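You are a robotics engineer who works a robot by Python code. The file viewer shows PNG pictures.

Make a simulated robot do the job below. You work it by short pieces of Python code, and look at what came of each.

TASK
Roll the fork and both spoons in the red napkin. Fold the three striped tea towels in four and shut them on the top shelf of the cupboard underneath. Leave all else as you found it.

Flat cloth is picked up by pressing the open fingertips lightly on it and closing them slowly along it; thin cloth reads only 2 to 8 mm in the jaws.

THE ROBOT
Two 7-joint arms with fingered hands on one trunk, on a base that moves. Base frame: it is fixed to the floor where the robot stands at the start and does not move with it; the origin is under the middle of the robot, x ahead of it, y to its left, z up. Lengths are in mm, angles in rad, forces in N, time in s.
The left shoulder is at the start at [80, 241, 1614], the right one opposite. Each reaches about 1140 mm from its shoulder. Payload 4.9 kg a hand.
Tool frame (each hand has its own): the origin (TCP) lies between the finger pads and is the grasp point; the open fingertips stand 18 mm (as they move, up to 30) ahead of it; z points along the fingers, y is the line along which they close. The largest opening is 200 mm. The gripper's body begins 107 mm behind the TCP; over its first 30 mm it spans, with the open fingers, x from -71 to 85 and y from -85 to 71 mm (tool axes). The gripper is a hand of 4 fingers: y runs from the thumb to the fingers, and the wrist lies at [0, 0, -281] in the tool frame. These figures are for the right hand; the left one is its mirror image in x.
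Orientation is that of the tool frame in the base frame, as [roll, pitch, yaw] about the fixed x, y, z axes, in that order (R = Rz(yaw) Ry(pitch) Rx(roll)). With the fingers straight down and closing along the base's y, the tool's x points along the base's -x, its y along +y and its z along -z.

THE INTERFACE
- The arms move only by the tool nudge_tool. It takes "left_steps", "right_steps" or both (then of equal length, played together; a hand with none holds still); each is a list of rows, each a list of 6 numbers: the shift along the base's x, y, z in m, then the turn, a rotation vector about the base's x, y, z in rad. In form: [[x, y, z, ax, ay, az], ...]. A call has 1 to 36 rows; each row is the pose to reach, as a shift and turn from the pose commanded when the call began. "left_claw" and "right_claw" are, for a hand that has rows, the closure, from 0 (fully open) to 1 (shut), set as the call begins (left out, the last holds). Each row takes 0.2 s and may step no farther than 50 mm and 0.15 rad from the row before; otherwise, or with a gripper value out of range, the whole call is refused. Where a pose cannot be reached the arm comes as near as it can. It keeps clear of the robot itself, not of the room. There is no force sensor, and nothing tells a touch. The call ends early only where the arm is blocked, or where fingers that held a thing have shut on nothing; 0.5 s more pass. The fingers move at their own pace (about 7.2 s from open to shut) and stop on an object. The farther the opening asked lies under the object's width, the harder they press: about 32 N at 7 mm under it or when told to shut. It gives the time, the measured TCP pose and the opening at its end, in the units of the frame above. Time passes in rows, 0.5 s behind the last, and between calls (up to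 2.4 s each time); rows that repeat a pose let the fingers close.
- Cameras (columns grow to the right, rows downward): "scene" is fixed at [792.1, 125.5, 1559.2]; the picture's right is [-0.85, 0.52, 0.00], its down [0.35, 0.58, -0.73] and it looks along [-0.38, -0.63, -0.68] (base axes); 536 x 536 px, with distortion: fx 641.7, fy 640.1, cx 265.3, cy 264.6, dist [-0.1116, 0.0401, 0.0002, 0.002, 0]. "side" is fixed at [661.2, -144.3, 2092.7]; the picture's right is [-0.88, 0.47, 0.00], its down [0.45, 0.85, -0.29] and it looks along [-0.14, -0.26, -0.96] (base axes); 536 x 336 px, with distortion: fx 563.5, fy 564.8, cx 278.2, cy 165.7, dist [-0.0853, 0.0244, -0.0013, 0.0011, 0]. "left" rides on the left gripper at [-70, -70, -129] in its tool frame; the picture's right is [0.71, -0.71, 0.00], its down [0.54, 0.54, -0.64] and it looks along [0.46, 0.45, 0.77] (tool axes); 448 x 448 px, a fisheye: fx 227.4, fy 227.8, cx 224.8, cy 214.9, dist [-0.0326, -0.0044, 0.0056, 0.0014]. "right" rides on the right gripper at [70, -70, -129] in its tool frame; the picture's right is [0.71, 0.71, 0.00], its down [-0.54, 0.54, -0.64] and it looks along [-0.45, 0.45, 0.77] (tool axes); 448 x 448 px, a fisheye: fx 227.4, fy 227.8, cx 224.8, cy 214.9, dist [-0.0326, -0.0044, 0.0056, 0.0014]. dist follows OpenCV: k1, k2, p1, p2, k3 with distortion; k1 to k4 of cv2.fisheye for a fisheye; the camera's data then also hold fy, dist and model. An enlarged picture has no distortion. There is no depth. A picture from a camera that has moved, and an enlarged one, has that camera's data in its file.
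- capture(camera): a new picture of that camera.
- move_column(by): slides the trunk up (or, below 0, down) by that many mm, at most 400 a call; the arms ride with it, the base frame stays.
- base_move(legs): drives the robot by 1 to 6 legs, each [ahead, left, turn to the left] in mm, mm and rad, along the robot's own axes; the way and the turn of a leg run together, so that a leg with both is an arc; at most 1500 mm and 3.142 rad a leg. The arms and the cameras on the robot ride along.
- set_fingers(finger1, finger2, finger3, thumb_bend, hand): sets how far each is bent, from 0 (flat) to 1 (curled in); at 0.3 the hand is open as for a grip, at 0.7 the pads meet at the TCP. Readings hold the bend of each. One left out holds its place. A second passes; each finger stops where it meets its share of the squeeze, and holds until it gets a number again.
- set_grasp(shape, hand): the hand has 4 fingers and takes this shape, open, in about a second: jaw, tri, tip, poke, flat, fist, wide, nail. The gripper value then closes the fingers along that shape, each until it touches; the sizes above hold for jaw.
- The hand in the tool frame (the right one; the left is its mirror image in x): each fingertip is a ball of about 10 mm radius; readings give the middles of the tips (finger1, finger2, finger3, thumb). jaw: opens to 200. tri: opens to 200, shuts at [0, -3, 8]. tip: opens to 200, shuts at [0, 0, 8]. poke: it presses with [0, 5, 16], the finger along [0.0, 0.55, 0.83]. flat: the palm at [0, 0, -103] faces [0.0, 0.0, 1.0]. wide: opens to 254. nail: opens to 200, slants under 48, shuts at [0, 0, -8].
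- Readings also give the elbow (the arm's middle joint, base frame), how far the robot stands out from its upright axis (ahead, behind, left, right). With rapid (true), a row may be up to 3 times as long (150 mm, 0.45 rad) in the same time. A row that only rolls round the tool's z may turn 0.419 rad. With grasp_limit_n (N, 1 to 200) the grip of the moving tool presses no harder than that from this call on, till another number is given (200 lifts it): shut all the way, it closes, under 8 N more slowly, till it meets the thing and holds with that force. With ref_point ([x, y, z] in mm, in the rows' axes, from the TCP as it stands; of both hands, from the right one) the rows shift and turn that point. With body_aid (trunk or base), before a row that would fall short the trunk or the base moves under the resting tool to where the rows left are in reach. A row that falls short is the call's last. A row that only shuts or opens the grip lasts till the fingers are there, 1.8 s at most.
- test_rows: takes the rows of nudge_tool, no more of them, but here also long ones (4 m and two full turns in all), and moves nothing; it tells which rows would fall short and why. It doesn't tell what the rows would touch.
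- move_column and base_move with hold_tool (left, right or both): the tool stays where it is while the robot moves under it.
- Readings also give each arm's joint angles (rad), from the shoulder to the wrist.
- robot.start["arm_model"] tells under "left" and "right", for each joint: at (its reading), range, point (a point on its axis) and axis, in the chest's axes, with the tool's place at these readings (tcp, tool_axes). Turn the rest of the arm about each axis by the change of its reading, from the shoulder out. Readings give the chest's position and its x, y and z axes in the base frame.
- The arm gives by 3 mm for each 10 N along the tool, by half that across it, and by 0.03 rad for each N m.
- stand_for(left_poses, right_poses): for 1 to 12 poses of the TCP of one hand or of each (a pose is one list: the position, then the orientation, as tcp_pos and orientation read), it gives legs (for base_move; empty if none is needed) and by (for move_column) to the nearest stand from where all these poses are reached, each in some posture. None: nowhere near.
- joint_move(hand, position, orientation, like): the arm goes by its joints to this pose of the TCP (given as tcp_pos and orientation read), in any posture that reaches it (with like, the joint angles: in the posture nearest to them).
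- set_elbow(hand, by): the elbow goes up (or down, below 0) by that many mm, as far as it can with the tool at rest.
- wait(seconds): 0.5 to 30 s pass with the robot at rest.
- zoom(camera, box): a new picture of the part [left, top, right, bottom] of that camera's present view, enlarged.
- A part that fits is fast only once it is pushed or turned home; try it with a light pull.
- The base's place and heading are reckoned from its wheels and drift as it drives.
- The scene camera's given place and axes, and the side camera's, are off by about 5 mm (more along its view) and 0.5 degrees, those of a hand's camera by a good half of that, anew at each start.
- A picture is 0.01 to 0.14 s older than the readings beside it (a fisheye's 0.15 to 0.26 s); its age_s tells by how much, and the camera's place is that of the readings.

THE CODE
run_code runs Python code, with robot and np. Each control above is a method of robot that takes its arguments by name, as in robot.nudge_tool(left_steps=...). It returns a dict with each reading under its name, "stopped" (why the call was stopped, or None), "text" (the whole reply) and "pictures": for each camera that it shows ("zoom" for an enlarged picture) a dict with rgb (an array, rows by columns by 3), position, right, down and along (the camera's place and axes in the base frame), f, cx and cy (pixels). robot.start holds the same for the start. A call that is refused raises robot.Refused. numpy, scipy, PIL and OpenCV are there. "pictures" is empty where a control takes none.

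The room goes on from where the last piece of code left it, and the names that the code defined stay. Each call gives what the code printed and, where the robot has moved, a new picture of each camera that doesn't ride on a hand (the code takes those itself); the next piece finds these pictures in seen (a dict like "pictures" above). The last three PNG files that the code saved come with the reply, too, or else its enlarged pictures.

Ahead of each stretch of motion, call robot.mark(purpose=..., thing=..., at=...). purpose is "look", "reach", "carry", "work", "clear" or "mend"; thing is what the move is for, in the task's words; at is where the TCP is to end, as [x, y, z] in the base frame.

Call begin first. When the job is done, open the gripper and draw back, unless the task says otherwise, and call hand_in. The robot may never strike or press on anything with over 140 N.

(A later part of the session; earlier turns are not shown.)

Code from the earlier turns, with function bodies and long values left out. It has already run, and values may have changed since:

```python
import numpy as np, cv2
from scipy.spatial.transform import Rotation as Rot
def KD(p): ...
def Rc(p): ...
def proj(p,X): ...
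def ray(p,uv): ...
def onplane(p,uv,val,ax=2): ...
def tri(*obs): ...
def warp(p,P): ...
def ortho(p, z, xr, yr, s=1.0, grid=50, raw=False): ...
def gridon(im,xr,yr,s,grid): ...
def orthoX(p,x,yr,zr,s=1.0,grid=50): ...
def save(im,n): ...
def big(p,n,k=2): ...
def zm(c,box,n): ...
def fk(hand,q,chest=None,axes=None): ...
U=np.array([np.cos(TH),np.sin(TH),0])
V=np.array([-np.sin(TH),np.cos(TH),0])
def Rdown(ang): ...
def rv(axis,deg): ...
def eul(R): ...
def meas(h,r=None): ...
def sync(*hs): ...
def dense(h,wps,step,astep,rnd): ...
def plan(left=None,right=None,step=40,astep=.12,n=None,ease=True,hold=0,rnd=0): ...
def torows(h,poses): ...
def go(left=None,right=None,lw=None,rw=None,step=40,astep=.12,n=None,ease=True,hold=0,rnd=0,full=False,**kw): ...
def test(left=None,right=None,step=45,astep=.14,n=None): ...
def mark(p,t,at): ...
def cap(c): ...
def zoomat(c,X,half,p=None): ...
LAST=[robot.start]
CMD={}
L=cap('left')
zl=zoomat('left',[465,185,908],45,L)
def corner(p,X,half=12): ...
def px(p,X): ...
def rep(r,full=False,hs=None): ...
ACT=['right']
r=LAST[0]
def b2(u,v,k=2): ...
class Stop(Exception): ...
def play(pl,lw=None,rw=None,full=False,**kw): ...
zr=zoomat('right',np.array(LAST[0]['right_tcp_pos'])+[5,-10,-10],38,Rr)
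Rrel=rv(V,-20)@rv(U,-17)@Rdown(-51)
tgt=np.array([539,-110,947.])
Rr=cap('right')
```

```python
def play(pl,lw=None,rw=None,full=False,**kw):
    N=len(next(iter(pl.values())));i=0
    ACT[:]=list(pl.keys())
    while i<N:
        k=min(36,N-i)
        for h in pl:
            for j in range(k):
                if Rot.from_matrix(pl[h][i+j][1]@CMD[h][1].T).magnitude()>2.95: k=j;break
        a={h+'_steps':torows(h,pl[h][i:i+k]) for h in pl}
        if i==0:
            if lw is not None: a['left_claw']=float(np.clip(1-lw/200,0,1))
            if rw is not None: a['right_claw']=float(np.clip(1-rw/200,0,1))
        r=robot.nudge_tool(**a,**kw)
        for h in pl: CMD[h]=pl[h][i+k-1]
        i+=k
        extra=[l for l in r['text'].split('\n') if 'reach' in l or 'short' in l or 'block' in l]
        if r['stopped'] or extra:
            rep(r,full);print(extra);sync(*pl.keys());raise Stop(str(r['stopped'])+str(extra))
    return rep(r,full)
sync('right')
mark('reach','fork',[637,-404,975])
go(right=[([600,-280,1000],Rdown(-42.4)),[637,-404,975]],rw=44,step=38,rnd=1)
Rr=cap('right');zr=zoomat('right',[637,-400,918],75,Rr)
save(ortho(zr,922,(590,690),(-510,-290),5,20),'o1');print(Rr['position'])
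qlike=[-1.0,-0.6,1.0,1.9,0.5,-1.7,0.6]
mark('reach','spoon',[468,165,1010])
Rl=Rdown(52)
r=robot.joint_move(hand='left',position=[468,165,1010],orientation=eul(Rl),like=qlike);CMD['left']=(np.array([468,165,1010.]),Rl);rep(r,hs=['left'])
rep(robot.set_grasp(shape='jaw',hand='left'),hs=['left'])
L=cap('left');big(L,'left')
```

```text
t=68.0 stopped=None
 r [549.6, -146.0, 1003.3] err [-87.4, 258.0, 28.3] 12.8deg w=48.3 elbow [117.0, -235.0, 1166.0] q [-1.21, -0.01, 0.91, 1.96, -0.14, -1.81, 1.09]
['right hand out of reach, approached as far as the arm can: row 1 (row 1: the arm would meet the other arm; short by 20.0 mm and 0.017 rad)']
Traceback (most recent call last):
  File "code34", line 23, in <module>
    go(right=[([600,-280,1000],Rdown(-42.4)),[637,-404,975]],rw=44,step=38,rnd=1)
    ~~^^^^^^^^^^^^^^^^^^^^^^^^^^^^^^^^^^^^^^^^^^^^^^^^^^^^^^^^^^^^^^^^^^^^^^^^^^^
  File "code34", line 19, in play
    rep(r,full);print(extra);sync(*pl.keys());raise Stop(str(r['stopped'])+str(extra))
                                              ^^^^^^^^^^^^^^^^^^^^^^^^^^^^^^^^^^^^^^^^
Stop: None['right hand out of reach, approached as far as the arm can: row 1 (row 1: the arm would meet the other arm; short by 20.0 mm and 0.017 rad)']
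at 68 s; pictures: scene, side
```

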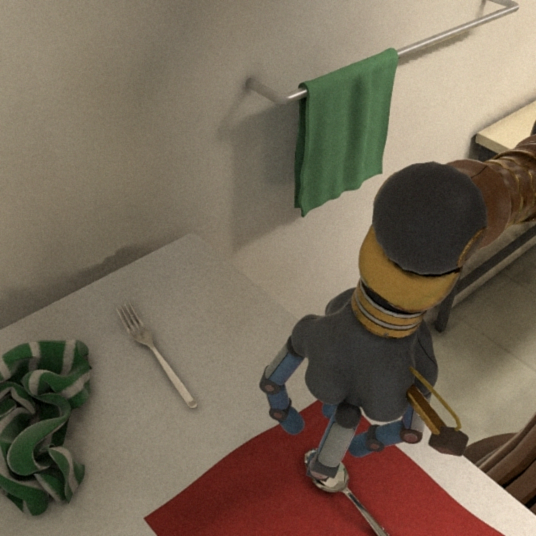

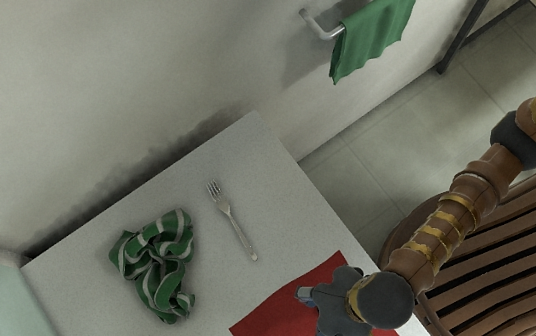

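```python
qlike=[-1.0,-0.6,1.0,1.9,0.5,-1.7,0.6]
mark('reach','spoon',[468,165,1010])
Rl=Rdown(52)
r=robot.joint_move(hand='left',position=[468,165,1010],orientation=eul(Rl),like=qlike);CMD['left']=(np.array([468,165,1010.]),Rl);rep(r,hs=['left','right']);print(r['text'][-500:])
```

```text
t=77.3 stopped=None
 l [467.8, 165.3, 1009.9] err [-0.2, 0.3, -0.1] 0.2deg w=19.3 elbow [87.0, 280.0, 1167.0] q [-0.99, -0.13, 0.73, 2.08, 0.1, -1.98, 1.21]
 r [549.6, -144.8, 1003.5] err [0.0, 1.2, 0.2] 0.0deg w=43.5 elbow [117.0, -235.0, 1167.0] q [-1.21, -0.02, 0.91, 1.96, -0.14, -1.81, 1.09]
5
right_shape: jaw
right_bend: [0.61, 0.61, 0.61, 0.61]
right_fingertips: [[32.0, -0.2, 8.0], [0.5, 31.0, 7.4], [-31.9, 0.3, 7.9], [-0.2, -31.7, 8.3]]
right_joint angles: [-1.211, -0.016, 0.911, 1.955, -0.145, -1.806, 1.093]
right_elbow: [117.0, -235.0, 1167.0]
trunk travel left (down, up): [-632.0, 208.0]
robot x, y, heading: [-3.2, -0.6, 0.0]
stands out: [610.0, 300.0, 350.0, 340.0]
chest position: [4.0, 0.4, 1614.3]
chest axes: [[1.0, 0.0, -0.0025], [0.0, 1.0, -0.0002], [0.0025, 0.0002, 1.0]]
at 77 s; pictures: scene, side
```

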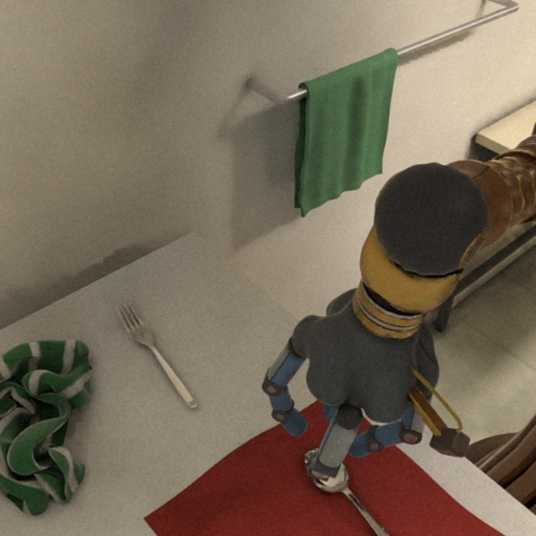

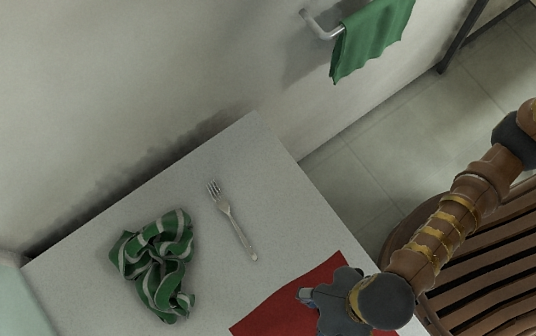

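```python
mark('reach','fork',[637,-404,975])
go(right=[([600,-280,1000],Rdown(-42.4)),[637,-404,975]],rw=44,step=38,rnd=1)
Rr=cap('right');zr=zoomat('right',[637,-400,918],75,Rr)
save(ortho(zr,922,(590,690),(-510,-290),5,20),'o1');print(Rr['position'])
L=cap('left');big(L,'left')
zl2=zoomat('left',[467,185,915],60,L);save(ortho(zl2,918,(420,510),(100,280),5,20),'o2');print(L['position'])
```

```text
t=79.5 stopped=None
 r [637.2, -404.5, 974.5] err [0.2, -0.5, -0.5] 0.1deg w=43.5 elbow [286.0, -181.0, 1219.0] q [-0.45, 0.44, 1.03, 1.53, -0.38, -1.76, 0.13]
[ 632.5 -305.9 1102.6]
[ 479.5   66.9 1137.7]
at 80 s; pictures: scene, side, o1.png, left.png, o2.png
```

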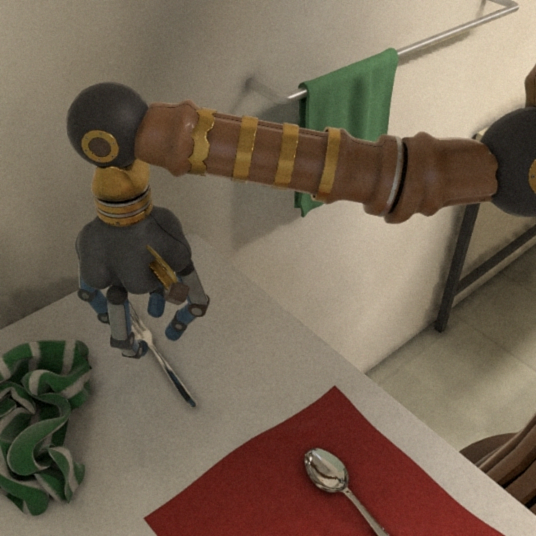

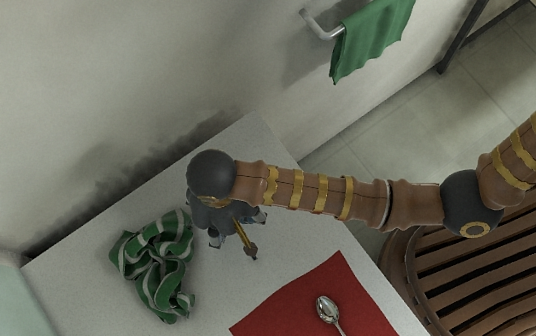

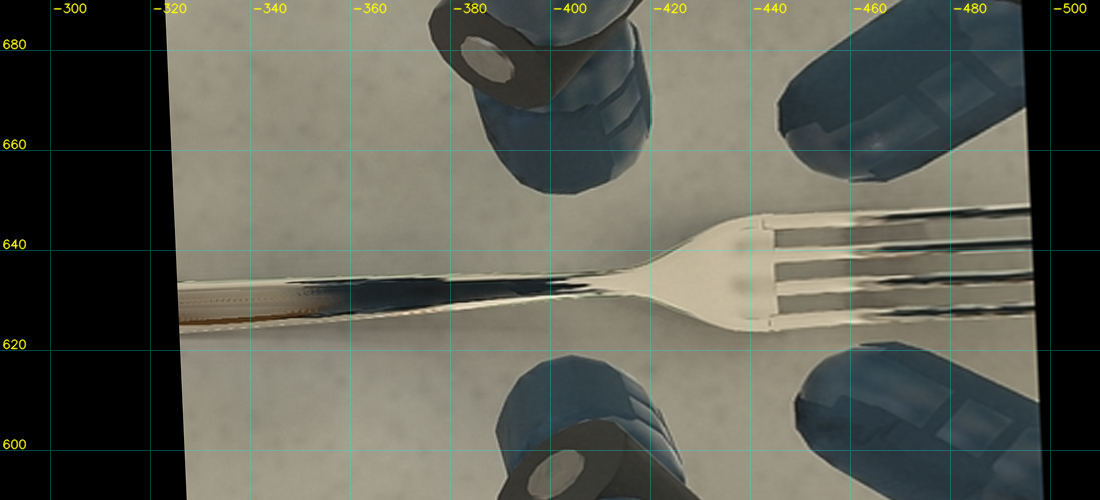

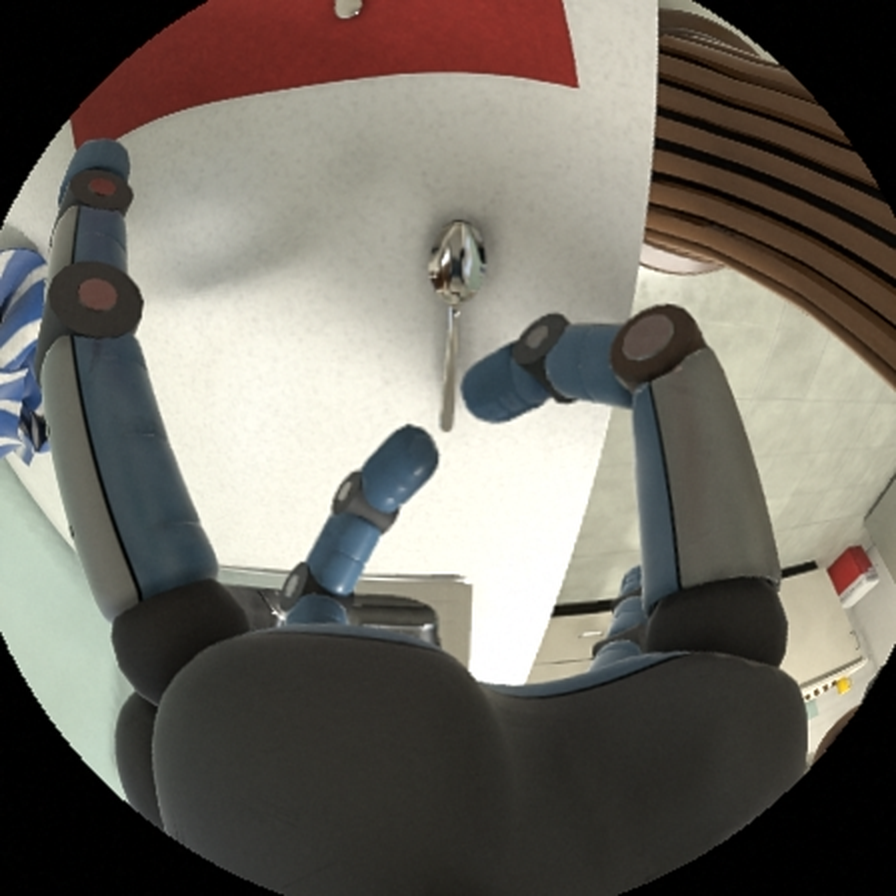

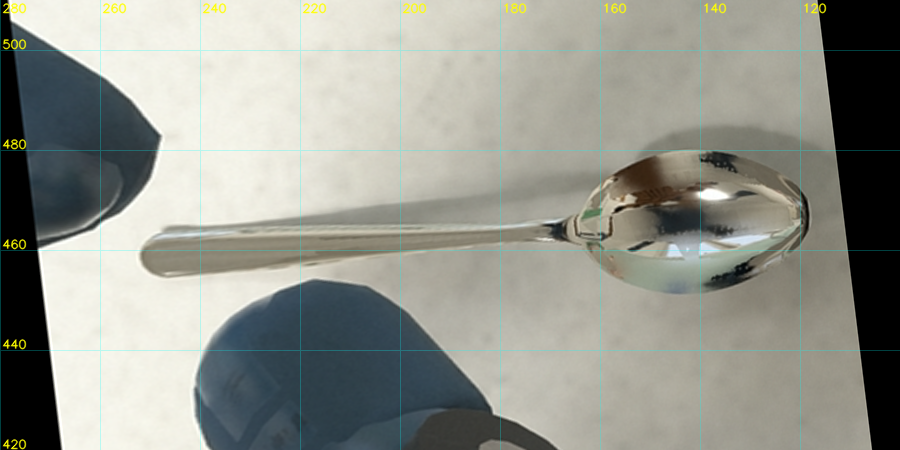

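```python
mark('reach','fork',[635.3,-406,929])
go(right=[([635.2,-405.5,929],Rdown(-41.7))],step=14)
go(right=[CMD['right'][0]],rw=0,n=1,hold=1,grasp_limit_n=6,full=True)
Ra=cap('right');za=zoomat('right',[635,-405,925],70,Ra);big(za,'z')
zc2=zoomat('scene',[635,-405,925],70);big(zc2,'z2',1)
```

```text
t=81.5 stopped=None
 r [635.6, -404.9, 928.9] err [0.4, 0.6, -0.1] 0.2deg w=43.9 elbow [278.0, -187.0, 1214.0] q [-0.44, 0.42, 1.03, 1.44, -0.36, -1.66, 0.15]
t=83.8 stopped=None
 r [635.8, -405.8, 930.3] err [0.6, -0.3, 1.3] 0.3deg w=7.8 elbow [279.0, -188.0, 1214.0] q [-0.44, 0.42, 1.03, 1.44, -0.36, -1.66, 0.15]
    tips [[12.8, 0.8, 7.8], [3.1, 13.4, 11.0], [-12.2, -4.3, 9.4], [0.3, -15.2, 6.5]] bend [0.69, 0.68, 0.68, 0.68]
at 84 s; pictures: scene, side, z.png, z2.png
```

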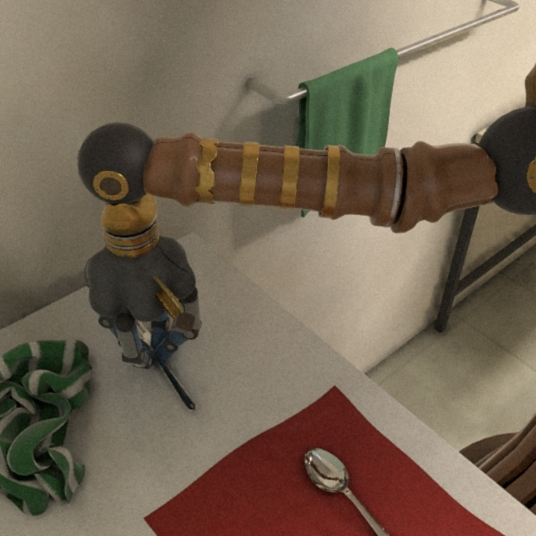

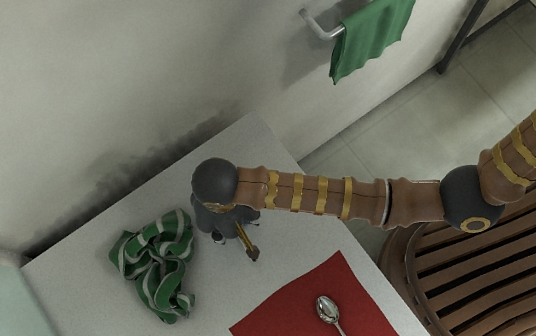

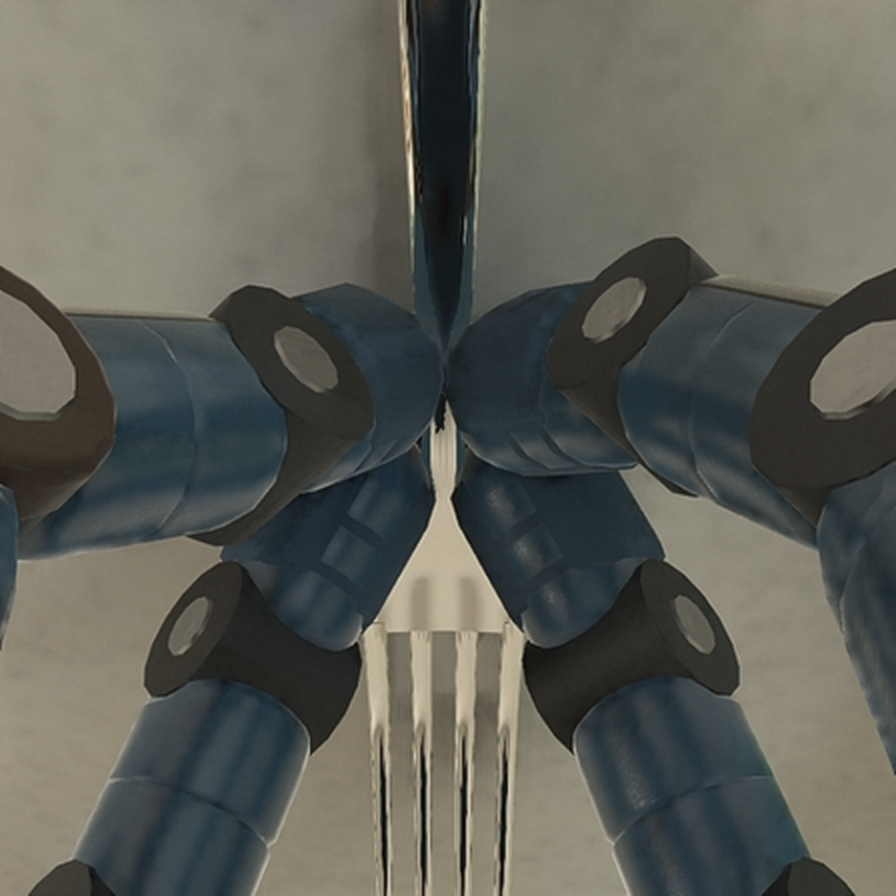

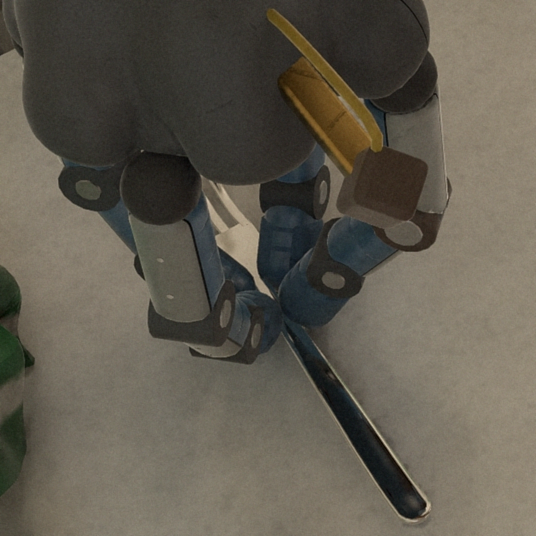

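```python
mark('carry','fork',[635.3,-406,950])
try: go(right=[[635.2,-405.5,950]],step=7,ease=False,full=True)
except Stop as e: print(e)
Ra=cap('right');za=zoomat('right',[635,-405,935],70,Ra);big(za,'z')
zc2=zoomat('scene',[635,-405,925],80);big(zc2,'z2',1)
```

```text
t=85.1 stopped=stopped in row 3 (right hand): the held thing left the tool; the commanded pose is now the measured one
 r [635.8, -405.6, 948.8] err [0.6, -0.1, -1.2] 0.3deg w=0.0 elbow [280.0, -186.0, 1215.0] q [-0.44, 0.43, 1.02, 1.48, -0.36, -1.7, 0.14]
    tips [[12.7, -0.4, 10.1], [-0.1, 11.3, 10.0], [-10.9, 0.1, 11.5], [0.2, -10.8, 8.5]] bend [0.69, 0.68, 0.68, 0.7]
[]
stopped in row 3 (right hand): the held thing left the tool; the commanded pose is now the measured one[]
at 85 s; pictures: scene, side, z.png, z2.png
```

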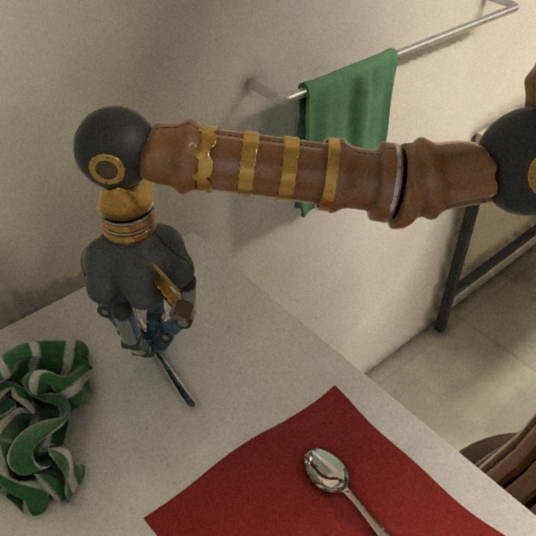

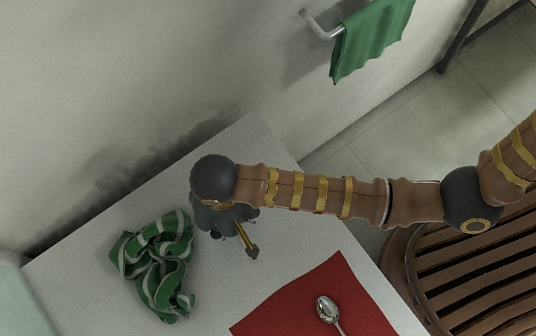

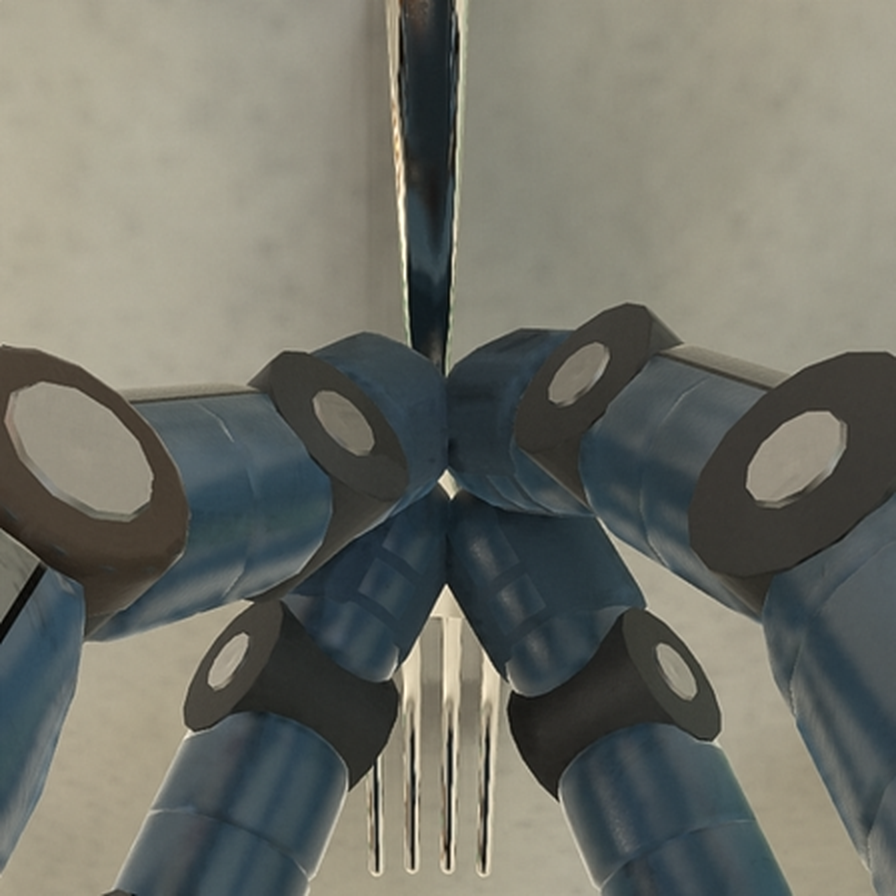

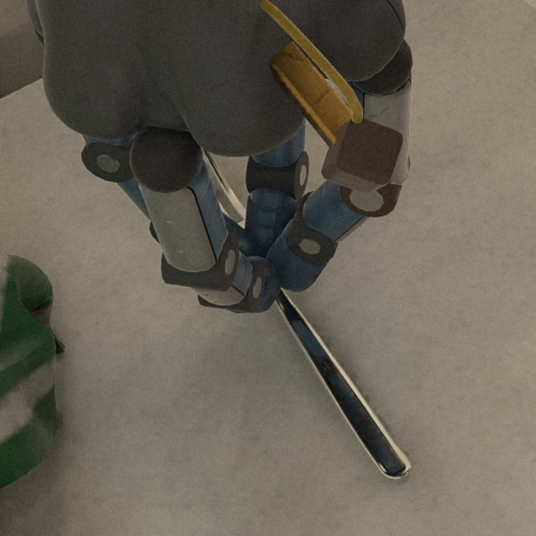

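```python
mark('mend','fork',[634.5,-399,910])
go(right=[[630,-402,975],([620,-399,1008],Rdown(3.3))],rw=30,step=25,rnd=1)
rep(robot.set_grasp(shape='nail',hand='right'))
Rr=cap('right');zr=zoomat('right',[635,-400,918],65,Rr)
save(ortho(zr,918,(590,690),(-510,-290),5,20),'o1');print(Rr['position'])
```

```text
t=87.6 stopped=None
 r [620.7, -398.8, 1008.4] err [0.7, 0.2, 0.4] 0.1deg w=29.4 elbow [259.0, -207.0, 1203.1] q [-0.36, 0.35, 0.83, 1.65, -0.26, -1.88, -0.57]
t=88.5 stopped=None
 r [620.0, -398.8, 1007.9] err [0.0, 0.2, -0.1] 0.1deg w=189.4 elbow [258.0, -207.0, 1203.0] q [-0.36, 0.35, 0.83, 1.65, -0.26, -1.88, -0.57]
[ 545.8 -333.  1135.9]
at 89 s; pictures: scene, side, o1.png
```

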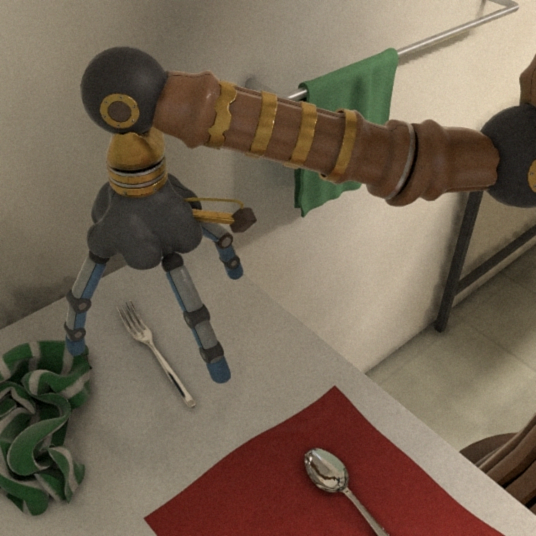

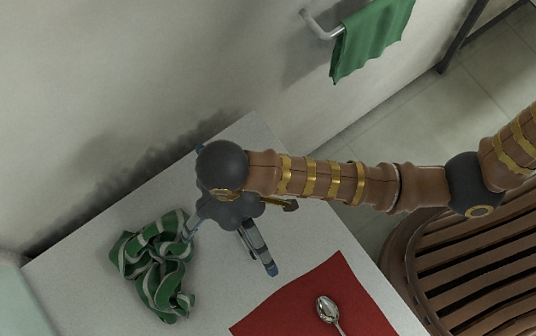

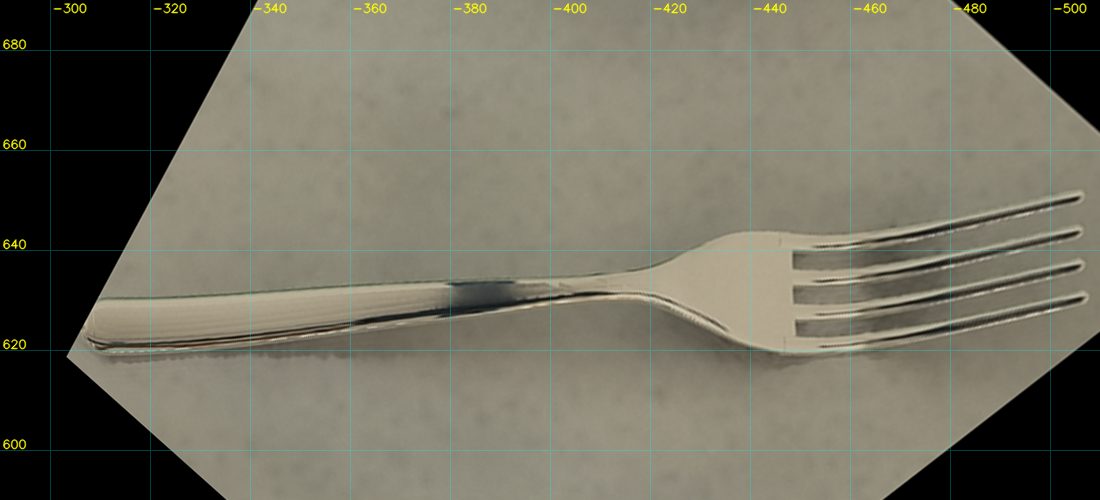

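```python
go(right=[([633.3,-400,960],Rdown(2.6))],rw=20,n=13)
go(right=[[633.3,-400,909.5]],step=14,full=True)
go(right=[CMD['right'][0]],rw=0,n=1,hold=0,grasp_limit_n=6,full=True)
Ra=cap('right');za=zoomat('right',[633,-400,918],45,Ra);big(za,'z')
zc2=zoomat('scene',[633,-400,918],55);big(zc2,'z2',1)
```

```text
t=91.7 stopped=None
 r [633.1, -400.1, 959.6] err [-0.2, -0.1, -0.4] 0.2deg w=25.8 elbow [264.0, -207.0, 1205.0] q [-0.35, 0.36, 0.85, 1.52, -0.27, -1.75, -0.56]
t=93.3 stopped=None
 r [633.4, -399.9, 910.7] err [0.1, 0.1, 1.2] 0.2deg w=20.4 elbow [260.0, -211.0, 1203.0] q [-0.33, 0.35, 0.84, 1.41, -0.26, -1.64, -0.55]
    tips [[144.8, -0.5, -13.1], [-0.2, 20.2, -8.3], [-144.5, 0.1, -12.9], [0.4, -19.8, -8.6]] bend [0.0, 0.72, 0.0, 0.61]
t=94.8 stopped=None
 r [633.1, -400.0, 911.5] err [-0.2, 0.0, 2.0] 0.1deg w=5.7 elbow [260.0, -211.0, 1203.0] q [-0.33, 0.35, 0.84, 1.41, -0.26, -1.64, -0.55]
    tips [[137.4, 0.5, -5.0], [0.1, 11.4, -9.1], [-137.8, 0.0, -6.2], [0.3, -10.7, -8.9]] bend [0.1, 0.74, 0.09, 0.64]
at 95 s; pictures: scene, side, z.png, z2.png
```

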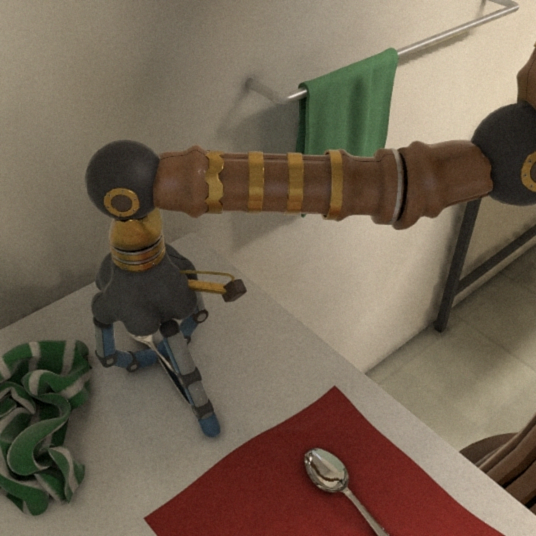

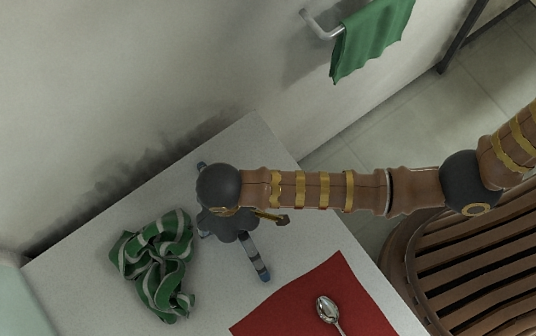

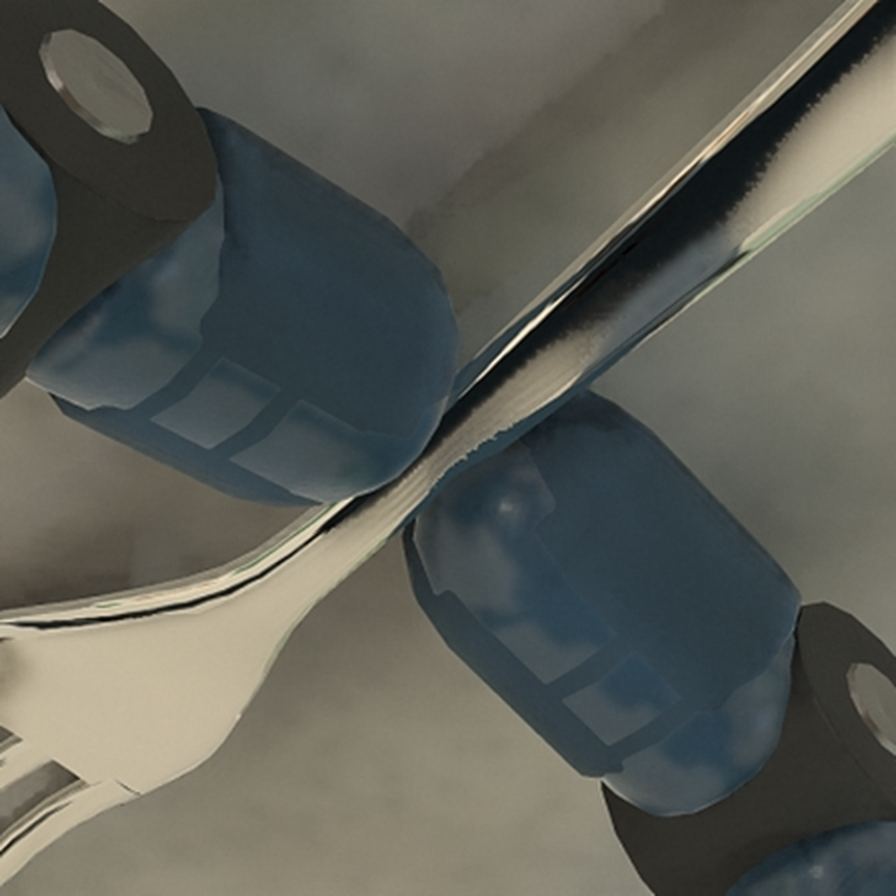

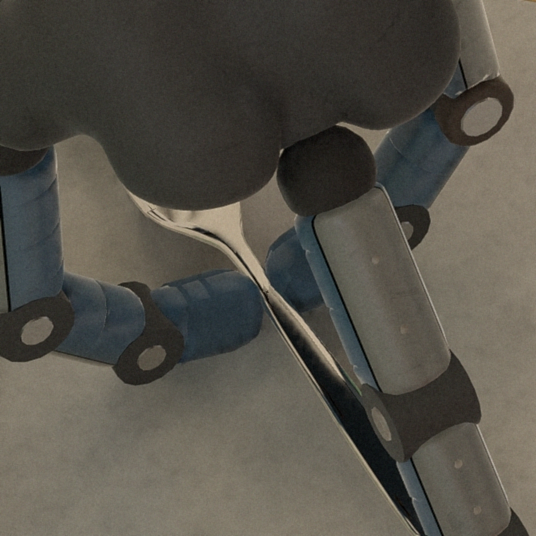

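```python
mark('carry','fork',[633.3,-400,941])
try: go(right=[[633.3,-400,941]],step=8,ease=False,full=True)
except Stop as e: print(e)
Ra=cap('right');big(Ra,'right')
zc2=zoomat('scene',[633,-400,935],90);big(zc2,'z2',1)
```

```text
t=96.1 stopped=None
 r [633.4, -399.8, 940.9] err [0.1, 0.2, -0.1] 0.2deg w=5.7 elbow [261.0, -210.0, 1204.0] q [-0.34, 0.35, 0.83, 1.48, -0.26, -1.71, -0.55]
    tips [[120.6, 0.1, 4.6], [0.1, 11.4, -9.1], [-124.9, 0.5, 2.3], [0.3, -10.7, -8.9]] bend [0.23, 0.74, 0.2, 0.64]
at 96 s; pictures: scene, side, right.png, z2.png
```

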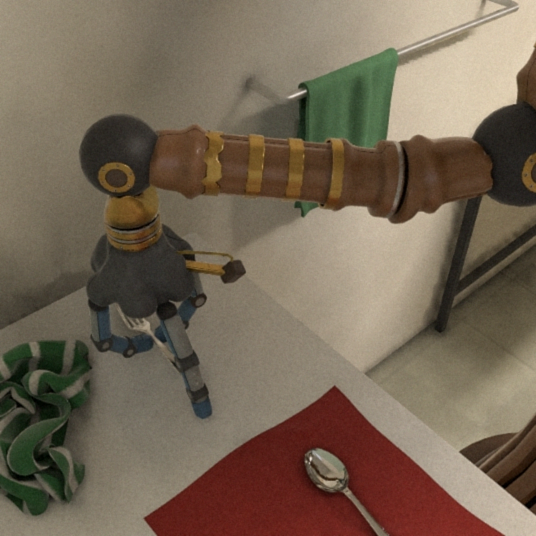

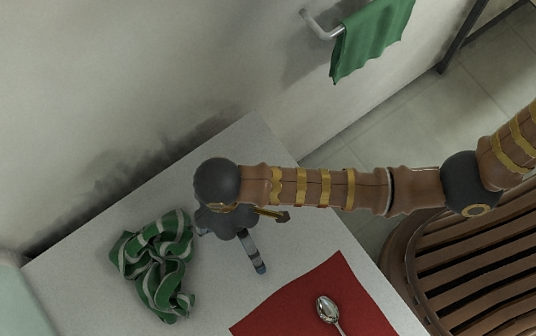

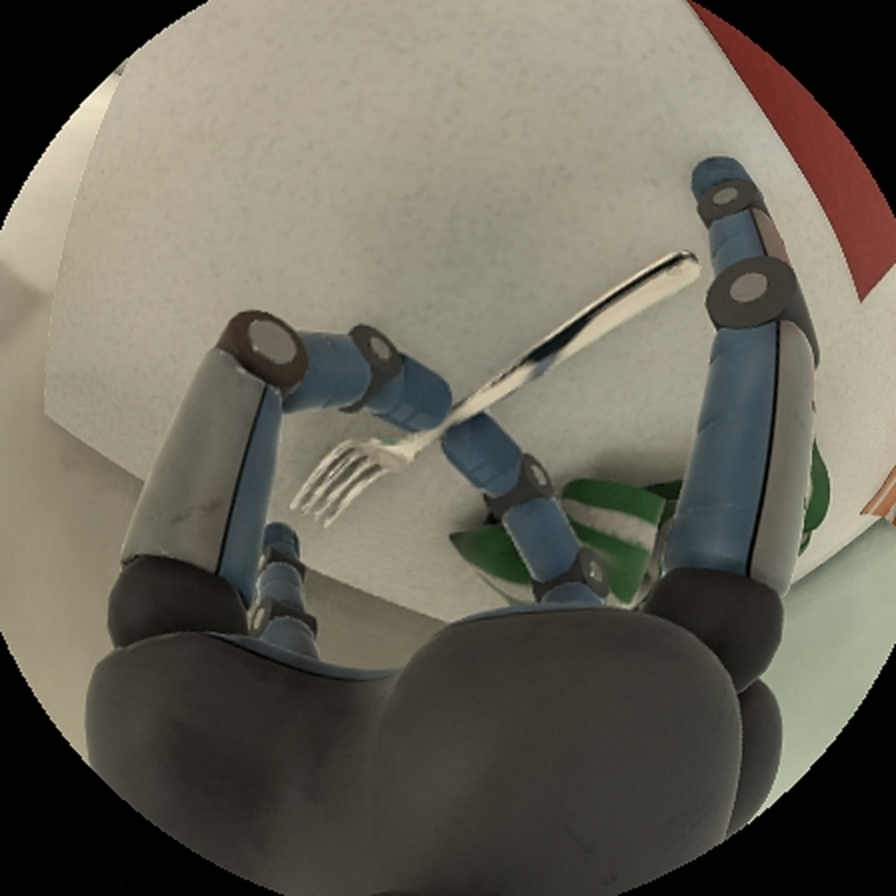

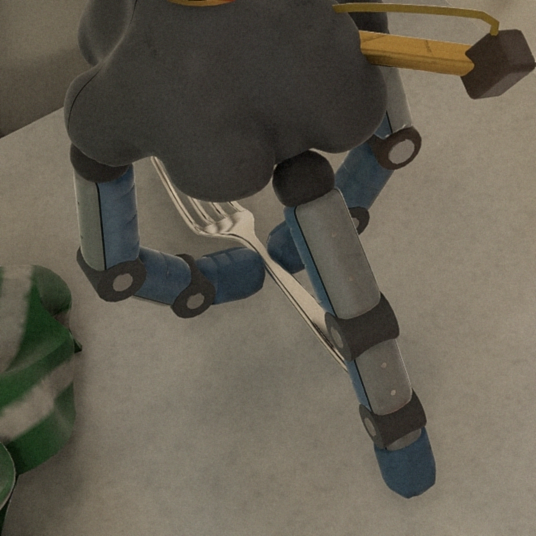

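```python
tgt=np.array([541,-92,934.])
mark('carry','fork',tgt)
go(right=[([625,-380,962],Rdown(3)),([543,-100,962],Rdown(5.5)),(tgt+[0,0,12],Rdown(5.5))],step=34,rnd=1,full=True)
Ra=cap('right');big(Ra,'right')
zc2=zoomat('scene',[541,-120,935],80);big(zc2,'z2',1)
```

```text
t=99.7 stopped=None
 r [541.1, -92.4, 946.4] err [0.1, -0.4, 0.4] 0.3deg w=5.7 elbow [143.0, -202.0, 1171.0] q [-0.89, 0.08, 0.62, 1.74, -0.05, -1.81, 0.17]
    tips [[115.7, 0.5, 6.1], [0.1, 11.4, -9.1], [-119.6, 0.7, 4.6], [0.3, -10.7, -8.9]] bend [0.26, 0.74, 0.23, 0.64]
at 100 s; pictures: scene, side, right.png, z2.png
```

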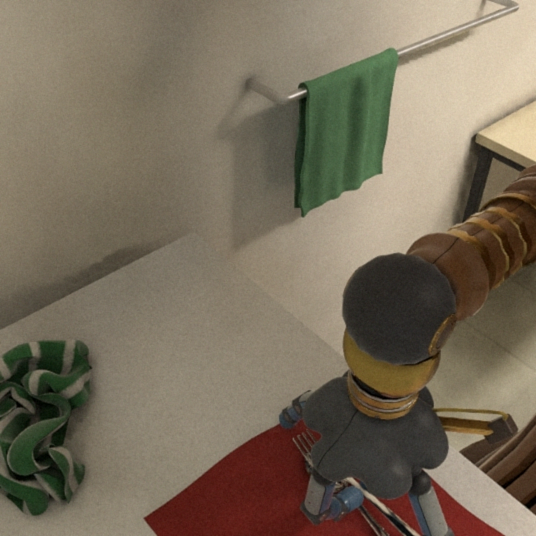

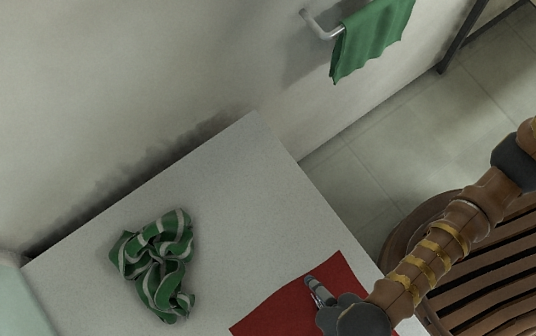

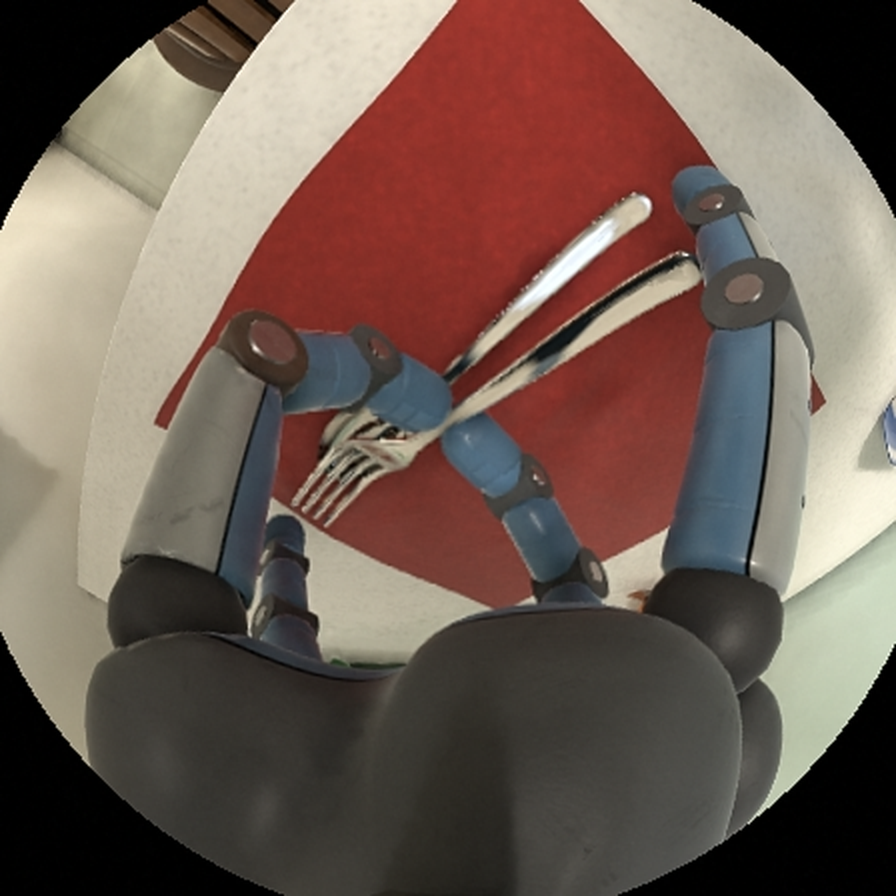

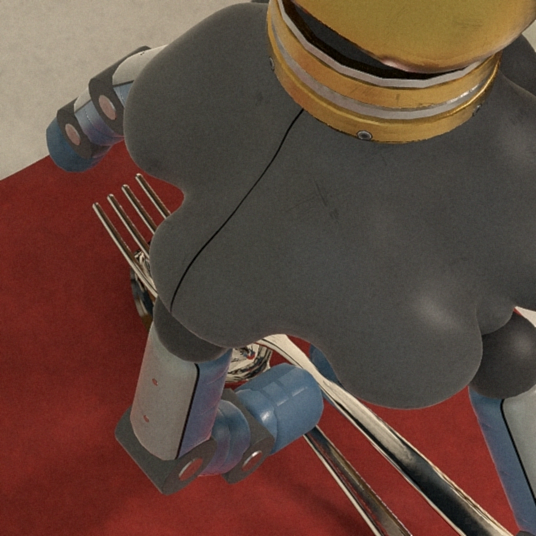

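```python
print('spoon handle',onplane(Ra,[b2(640,203),b2(560,268)],916.5),onplane(Ra,[b2(470,360)],924))
print('tsp neck',tri((zl,px(zl,[469.8,166,908])),(zl2,px(zl2,[464.2,165.5,918]))))
print('tsp end',tri((zl,px(zl,[460.5,258,908])),(zl2,px(zl2,[459.2,252,918]))))
print('tsp tip',tri((zl,px(zl,[472,118.5,908])),(zl2,px(zl2,[467,118.3,918]))))
print(zl['position'],zl2['position'])
```

```text
spoon handle [[528.42317451   6.87322326 916.5       ]
 [532.7926201  -33.13265717 916.5       ]] [539.83926994 -81.65982868 924.        ]
tsp neck (array([465. , 161. , 928.2]), [0.1, 0.1])
tsp end (array([459. , 254.6, 915. ]), [0.1, 0.1])
tsp tip (array([467.5, 116.3, 926.6]), [0.0, 0.0])
[ 378.8   72.8 1298.1] [ 479.5   66.9 1137.7]
at 100 s; pictures: none, as the robot has not moved
```

```python
mark('carry','fork',[541,-91,931])
go(right=[([541,-91,931],Rdown(6.5))],step=8,ease=False)
mark('clear','fork',[530,-230,1020])
go(right=[CMD['right'][0]],rw=30,n=1,hold=1)
go(right=[[541,-91,965],[530,-230,1020]],left=[([465,176,965],Rdown(3.3))],step=35,rnd=1)
Ra=cap('right');big(Ra,'right')
zc2=zoomat('scene',[541,-120,925],80);big(zc2,'z2',1)
L=cap('left');zl3=zoomat('left',[465,185,920],70,L);save(ortho(zl3,926,(420,510),(100,280),5,20),'o2');print(L['position'])
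```

```text
t=100.5 stopped=None
 r [541.0, -91.3, 931.2] err [0.0, -0.3, 0.2] 0.3deg w=4.8 elbow [142.0, -203.0, 1171.0] q [-0.89, 0.08, 0.61, 1.71, -0.05, -1.78, 0.16]
t=102.1 stopped=None
 r [541.1, -91.4, 931.6] err [0.1, -0.4, 0.6] 0.3deg w=29.6 elbow [141.0, -203.0, 1171.0] q [-0.89, 0.08, 0.61, 1.71, -0.05, -1.78, 0.16]
t=104.5 stopped=None
 l [464.4, 176.4, 965.1] err [-0.6, 0.4, 0.1] 0.4deg w=19.3 elbow [78.0, 310.0, 1170.1] q [-1.1, -0.2, 0.81, 2.0, 0.15, -1.86, 0.41]
 r [530.2, -230.5, 1020.4] err [0.2, -0.5, 0.4] 0.0deg w=29.6 elbow [135.0, -229.0, 1168.0] q [-0.71, 0.04, 0.7, 1.97, -0.03, -2.0, -0.12]
[ 398.9  103.1 1093.2]
at 104 s; pictures: scene, side, right.png, z2.png, o2.png
```

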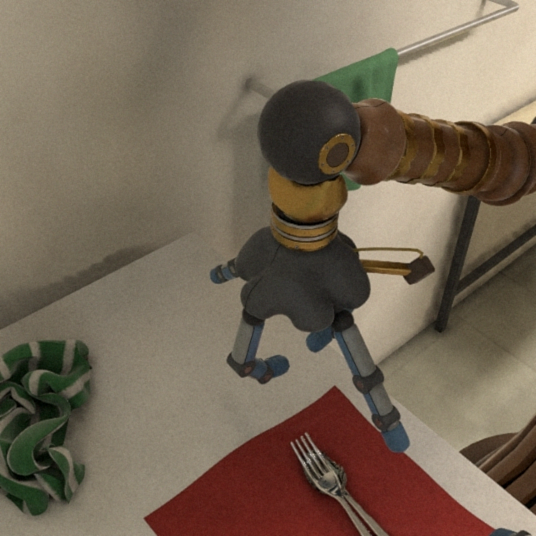

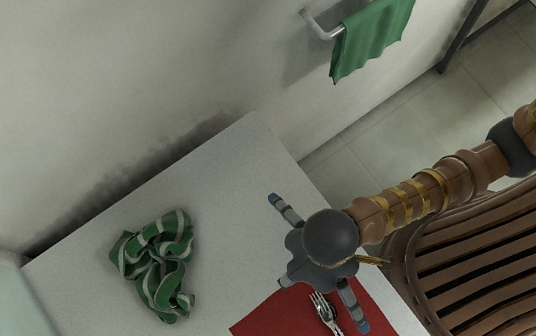

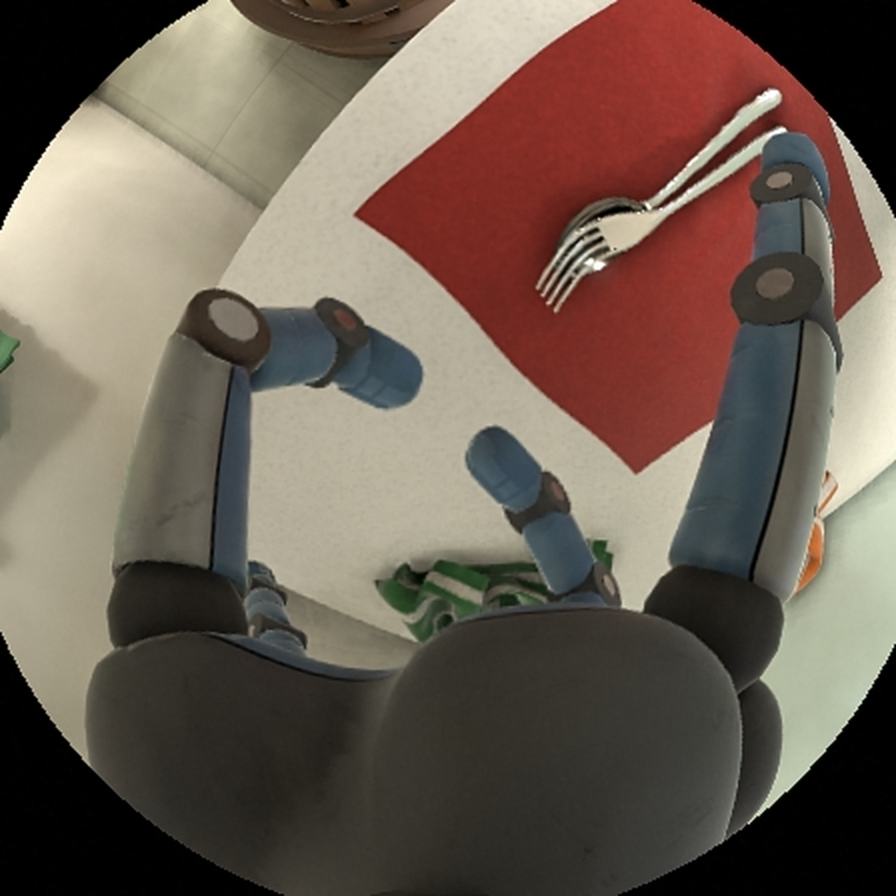

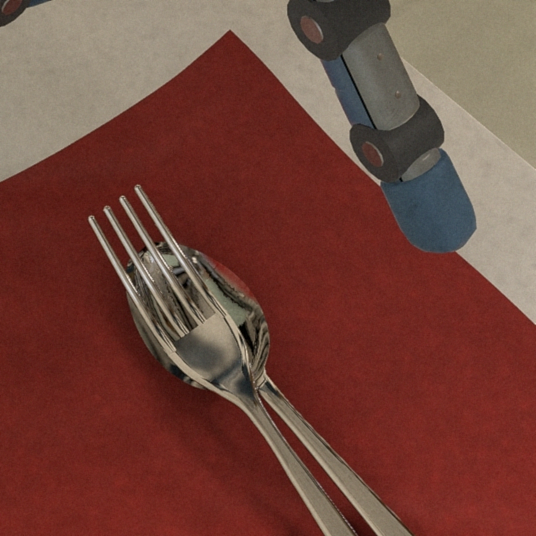

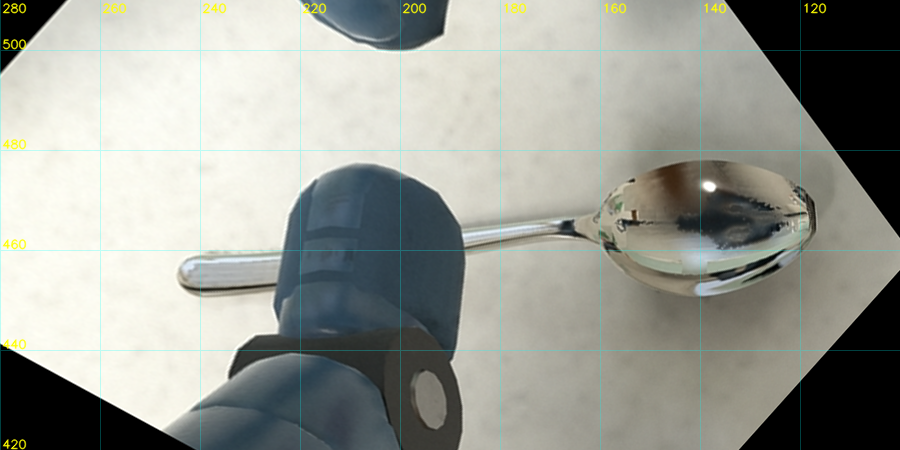

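```python
mark('reach','spoon',[464.5,173,916.4])
go(left=[[464.8,172.7,916.4]],step=14,full=True)
La=cap('left');za=zoomat('left',[464.5,173,925],45,La);big(za,'z')
p,R=meas('left');tips=np.array(LAST[0]['left_fingertips'])@R.T+p
print(tips.round(1));print(proj(za,tips[[1,3]])*2,za['f']*2)
```

```text
t=105.9 stopped=None
 l [464.6, 173.0, 916.3] err [-0.2, 0.3, -0.1] 0.4deg w=19.3 elbow [75.0, 314.0, 1170.0] q [-1.09, -0.22, 0.77, 1.9, 0.15, -1.74, 0.42]
    tips [[-146.5, 0.7, -13.0], [-0.2, 19.1, -7.9], [145.6, 0.6, -13.0], [0.3, -19.4, -7.2]] bend [0.0, 0.72, 0.0, 0.61]
[[473.8  26.8 929. ]
 [483.7 173.9 924.1]
 [457.  318.4 929.6]
 [445.3 172.2 923.6]]
[[266.84755852 585.13790184]
 [656.82419849 284.75060016]] 2194.6
at 106 s; pictures: scene, side, z.png
```

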